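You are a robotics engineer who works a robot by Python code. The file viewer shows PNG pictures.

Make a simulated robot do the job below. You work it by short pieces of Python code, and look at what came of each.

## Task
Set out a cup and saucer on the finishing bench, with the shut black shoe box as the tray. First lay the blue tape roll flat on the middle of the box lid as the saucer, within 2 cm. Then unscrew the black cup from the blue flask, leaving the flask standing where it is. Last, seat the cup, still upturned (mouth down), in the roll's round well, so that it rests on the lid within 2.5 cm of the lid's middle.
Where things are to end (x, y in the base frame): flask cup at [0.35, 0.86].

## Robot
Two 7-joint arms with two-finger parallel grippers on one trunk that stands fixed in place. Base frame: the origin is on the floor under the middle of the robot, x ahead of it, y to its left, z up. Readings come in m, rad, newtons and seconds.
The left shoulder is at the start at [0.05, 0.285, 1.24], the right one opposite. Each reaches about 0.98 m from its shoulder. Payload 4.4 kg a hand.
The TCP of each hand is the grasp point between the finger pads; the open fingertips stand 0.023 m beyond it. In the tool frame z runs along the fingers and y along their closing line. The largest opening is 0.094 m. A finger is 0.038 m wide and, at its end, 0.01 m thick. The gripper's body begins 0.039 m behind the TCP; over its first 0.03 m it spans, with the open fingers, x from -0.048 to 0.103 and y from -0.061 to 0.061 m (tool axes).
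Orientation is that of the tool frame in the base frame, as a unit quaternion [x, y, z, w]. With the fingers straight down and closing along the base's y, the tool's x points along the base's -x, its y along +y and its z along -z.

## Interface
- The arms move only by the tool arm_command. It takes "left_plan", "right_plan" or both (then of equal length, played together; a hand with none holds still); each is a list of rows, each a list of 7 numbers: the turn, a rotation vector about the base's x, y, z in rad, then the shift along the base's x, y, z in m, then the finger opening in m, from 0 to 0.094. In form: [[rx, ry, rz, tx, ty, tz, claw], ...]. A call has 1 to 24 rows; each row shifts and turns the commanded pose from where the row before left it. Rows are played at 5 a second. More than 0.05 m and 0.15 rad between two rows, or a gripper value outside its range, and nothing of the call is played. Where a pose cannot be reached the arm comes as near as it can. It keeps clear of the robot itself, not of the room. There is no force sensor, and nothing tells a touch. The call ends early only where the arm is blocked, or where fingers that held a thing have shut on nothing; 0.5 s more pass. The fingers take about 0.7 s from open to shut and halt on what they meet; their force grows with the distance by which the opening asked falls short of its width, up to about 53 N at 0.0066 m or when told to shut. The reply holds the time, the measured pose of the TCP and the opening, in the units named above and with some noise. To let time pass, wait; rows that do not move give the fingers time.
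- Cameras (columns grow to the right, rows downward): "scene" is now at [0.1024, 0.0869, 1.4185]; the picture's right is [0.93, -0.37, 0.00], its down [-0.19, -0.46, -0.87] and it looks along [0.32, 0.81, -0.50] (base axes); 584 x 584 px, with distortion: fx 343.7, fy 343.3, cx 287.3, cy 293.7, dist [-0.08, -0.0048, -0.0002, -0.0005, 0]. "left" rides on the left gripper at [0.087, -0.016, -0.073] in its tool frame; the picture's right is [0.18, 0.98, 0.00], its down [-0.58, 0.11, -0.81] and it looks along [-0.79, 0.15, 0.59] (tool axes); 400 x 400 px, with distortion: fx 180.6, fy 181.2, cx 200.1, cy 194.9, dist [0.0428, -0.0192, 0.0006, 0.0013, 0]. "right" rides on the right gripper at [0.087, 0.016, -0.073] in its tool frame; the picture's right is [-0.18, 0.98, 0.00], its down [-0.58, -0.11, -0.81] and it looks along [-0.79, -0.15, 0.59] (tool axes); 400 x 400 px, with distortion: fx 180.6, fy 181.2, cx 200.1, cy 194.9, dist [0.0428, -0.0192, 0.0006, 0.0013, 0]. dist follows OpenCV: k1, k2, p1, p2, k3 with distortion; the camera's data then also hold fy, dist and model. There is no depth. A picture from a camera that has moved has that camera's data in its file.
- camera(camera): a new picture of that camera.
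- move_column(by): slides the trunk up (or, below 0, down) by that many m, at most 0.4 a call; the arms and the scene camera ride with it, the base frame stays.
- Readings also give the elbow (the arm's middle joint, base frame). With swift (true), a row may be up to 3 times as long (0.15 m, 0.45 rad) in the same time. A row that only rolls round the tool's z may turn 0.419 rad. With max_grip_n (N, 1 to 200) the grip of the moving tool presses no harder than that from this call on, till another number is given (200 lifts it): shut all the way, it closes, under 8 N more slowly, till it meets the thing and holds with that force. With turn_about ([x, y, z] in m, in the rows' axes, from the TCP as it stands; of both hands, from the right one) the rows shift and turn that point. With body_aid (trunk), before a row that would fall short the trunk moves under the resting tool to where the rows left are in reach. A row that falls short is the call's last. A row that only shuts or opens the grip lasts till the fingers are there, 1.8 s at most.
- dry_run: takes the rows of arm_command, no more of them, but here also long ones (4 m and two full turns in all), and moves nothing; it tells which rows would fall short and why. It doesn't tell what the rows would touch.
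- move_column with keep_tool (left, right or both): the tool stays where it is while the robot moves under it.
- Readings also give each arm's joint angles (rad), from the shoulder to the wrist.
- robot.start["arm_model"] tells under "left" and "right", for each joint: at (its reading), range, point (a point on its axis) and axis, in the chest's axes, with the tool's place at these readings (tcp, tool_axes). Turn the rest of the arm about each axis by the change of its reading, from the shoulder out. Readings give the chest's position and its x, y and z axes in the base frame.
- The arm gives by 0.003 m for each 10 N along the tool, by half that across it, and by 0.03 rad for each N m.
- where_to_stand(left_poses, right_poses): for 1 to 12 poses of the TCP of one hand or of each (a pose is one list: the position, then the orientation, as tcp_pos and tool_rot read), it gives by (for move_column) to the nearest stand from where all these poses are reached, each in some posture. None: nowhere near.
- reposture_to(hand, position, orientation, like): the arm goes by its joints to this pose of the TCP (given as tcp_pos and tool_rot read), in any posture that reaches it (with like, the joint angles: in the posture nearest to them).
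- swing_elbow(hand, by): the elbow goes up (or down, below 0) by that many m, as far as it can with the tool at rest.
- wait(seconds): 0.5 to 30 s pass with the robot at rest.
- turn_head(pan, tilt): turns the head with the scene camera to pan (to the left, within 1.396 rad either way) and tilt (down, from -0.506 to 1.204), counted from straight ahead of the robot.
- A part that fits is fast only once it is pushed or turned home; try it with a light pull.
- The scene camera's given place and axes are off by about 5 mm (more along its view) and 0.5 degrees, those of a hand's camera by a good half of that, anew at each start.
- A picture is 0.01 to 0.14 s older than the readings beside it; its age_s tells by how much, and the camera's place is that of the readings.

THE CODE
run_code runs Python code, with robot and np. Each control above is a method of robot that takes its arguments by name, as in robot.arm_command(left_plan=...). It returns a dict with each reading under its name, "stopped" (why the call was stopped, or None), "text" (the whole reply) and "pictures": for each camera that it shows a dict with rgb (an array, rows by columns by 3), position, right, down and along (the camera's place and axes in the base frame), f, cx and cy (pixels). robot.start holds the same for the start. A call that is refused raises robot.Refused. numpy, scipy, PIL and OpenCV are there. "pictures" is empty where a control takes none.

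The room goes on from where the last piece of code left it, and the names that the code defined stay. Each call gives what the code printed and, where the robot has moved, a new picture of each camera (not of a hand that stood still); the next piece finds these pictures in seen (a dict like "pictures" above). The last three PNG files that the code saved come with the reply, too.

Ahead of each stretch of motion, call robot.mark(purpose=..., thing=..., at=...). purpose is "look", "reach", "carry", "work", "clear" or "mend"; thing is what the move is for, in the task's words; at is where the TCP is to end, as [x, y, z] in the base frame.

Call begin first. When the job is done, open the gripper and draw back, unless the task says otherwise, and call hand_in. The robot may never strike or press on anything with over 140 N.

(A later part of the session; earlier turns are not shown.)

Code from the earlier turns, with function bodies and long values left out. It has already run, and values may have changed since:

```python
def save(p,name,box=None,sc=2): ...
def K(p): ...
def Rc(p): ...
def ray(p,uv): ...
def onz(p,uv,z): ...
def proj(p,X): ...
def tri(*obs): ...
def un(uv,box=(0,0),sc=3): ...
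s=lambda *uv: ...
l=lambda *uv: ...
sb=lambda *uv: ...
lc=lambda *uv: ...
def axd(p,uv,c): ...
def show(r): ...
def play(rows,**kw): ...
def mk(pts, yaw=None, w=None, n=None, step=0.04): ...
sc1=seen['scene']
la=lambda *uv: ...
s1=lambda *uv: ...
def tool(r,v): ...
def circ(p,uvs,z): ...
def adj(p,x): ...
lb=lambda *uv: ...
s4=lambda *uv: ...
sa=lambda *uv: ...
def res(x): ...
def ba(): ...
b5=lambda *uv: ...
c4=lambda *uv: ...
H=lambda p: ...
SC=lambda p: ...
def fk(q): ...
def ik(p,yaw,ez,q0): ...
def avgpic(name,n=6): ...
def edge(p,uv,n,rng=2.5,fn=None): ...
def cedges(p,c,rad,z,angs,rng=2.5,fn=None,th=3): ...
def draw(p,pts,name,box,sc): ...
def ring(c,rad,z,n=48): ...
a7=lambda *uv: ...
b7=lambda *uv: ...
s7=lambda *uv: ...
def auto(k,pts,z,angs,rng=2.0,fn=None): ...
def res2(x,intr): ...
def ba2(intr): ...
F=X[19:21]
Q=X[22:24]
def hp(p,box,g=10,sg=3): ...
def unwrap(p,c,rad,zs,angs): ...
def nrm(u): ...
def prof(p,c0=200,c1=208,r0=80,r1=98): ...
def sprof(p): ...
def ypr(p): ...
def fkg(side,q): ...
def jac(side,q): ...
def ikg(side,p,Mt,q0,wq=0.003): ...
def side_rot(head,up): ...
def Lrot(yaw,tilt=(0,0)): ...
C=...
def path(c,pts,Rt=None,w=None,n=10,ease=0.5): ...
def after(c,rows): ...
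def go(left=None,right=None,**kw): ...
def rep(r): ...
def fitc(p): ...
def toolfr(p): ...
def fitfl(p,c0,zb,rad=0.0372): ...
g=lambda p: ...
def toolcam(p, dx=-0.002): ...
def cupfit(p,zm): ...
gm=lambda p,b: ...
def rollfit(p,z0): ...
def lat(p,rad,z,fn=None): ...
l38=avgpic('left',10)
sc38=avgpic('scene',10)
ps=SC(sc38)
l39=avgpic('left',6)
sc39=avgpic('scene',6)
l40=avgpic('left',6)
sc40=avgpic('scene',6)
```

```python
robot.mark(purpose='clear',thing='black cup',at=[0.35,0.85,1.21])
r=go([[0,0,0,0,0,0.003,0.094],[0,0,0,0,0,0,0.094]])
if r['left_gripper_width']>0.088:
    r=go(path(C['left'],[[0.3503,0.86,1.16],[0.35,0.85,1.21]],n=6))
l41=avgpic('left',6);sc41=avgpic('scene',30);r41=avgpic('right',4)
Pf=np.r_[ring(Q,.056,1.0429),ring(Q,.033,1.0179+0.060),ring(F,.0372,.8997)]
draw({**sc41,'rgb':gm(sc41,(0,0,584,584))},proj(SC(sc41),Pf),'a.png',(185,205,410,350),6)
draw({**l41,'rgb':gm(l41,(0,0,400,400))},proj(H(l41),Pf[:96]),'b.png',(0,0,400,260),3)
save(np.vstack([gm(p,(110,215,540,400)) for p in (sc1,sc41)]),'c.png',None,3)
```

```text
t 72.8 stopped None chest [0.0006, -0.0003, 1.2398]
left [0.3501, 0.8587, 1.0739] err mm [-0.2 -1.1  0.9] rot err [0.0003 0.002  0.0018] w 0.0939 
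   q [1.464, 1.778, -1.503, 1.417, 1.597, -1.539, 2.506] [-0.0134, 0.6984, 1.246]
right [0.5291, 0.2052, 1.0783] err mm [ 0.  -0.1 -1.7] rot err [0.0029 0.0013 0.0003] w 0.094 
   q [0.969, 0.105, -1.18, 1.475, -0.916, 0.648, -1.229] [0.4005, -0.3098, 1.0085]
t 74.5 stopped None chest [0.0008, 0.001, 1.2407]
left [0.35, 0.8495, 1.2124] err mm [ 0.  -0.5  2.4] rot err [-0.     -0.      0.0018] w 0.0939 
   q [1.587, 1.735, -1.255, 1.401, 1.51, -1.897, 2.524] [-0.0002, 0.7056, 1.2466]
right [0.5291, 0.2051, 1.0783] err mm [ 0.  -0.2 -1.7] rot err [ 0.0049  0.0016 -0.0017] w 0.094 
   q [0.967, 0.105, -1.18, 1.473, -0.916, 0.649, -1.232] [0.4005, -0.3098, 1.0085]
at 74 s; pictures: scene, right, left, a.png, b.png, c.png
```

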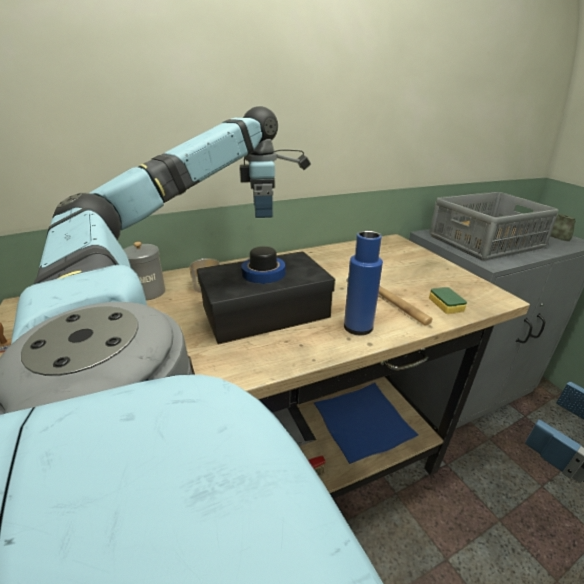

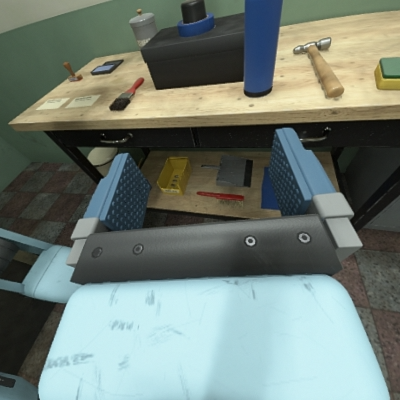

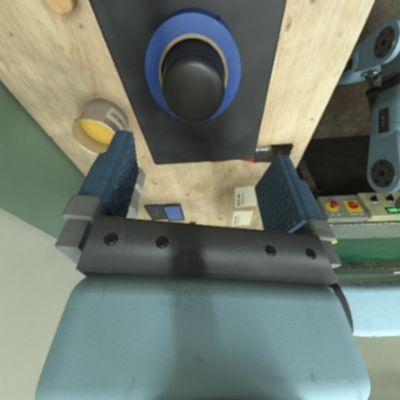

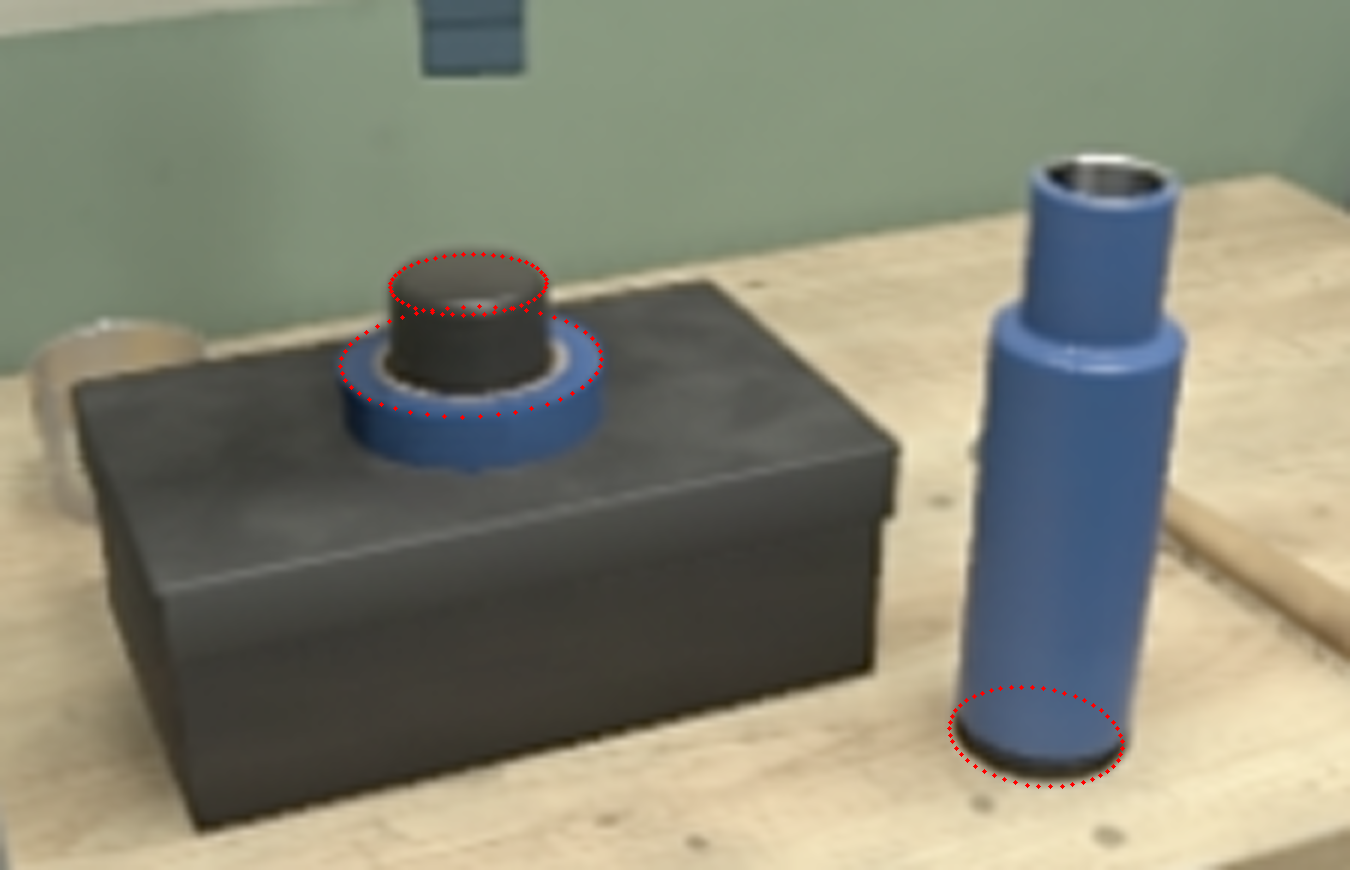

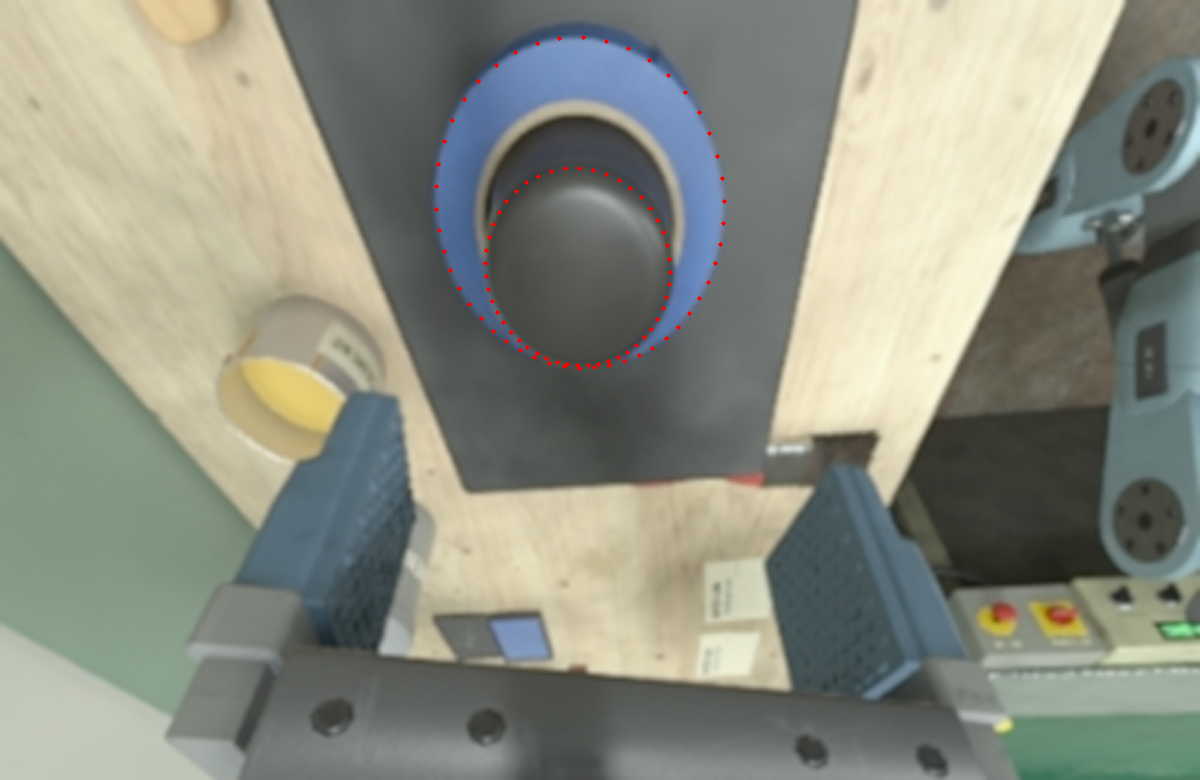

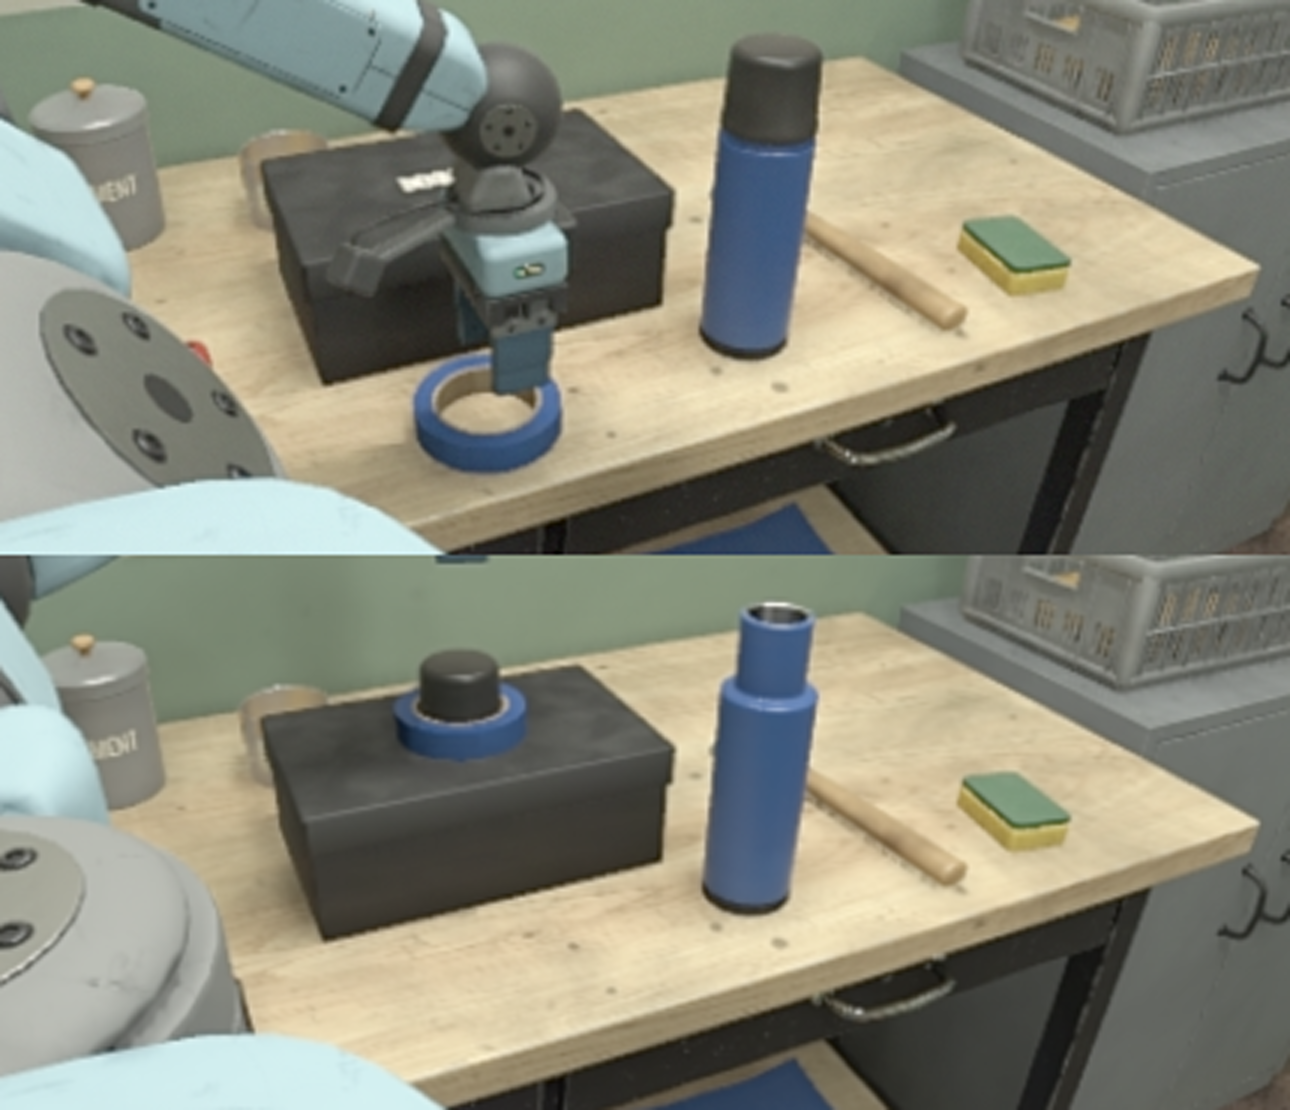

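Request:
hand_in()

```text
Handed in.
```

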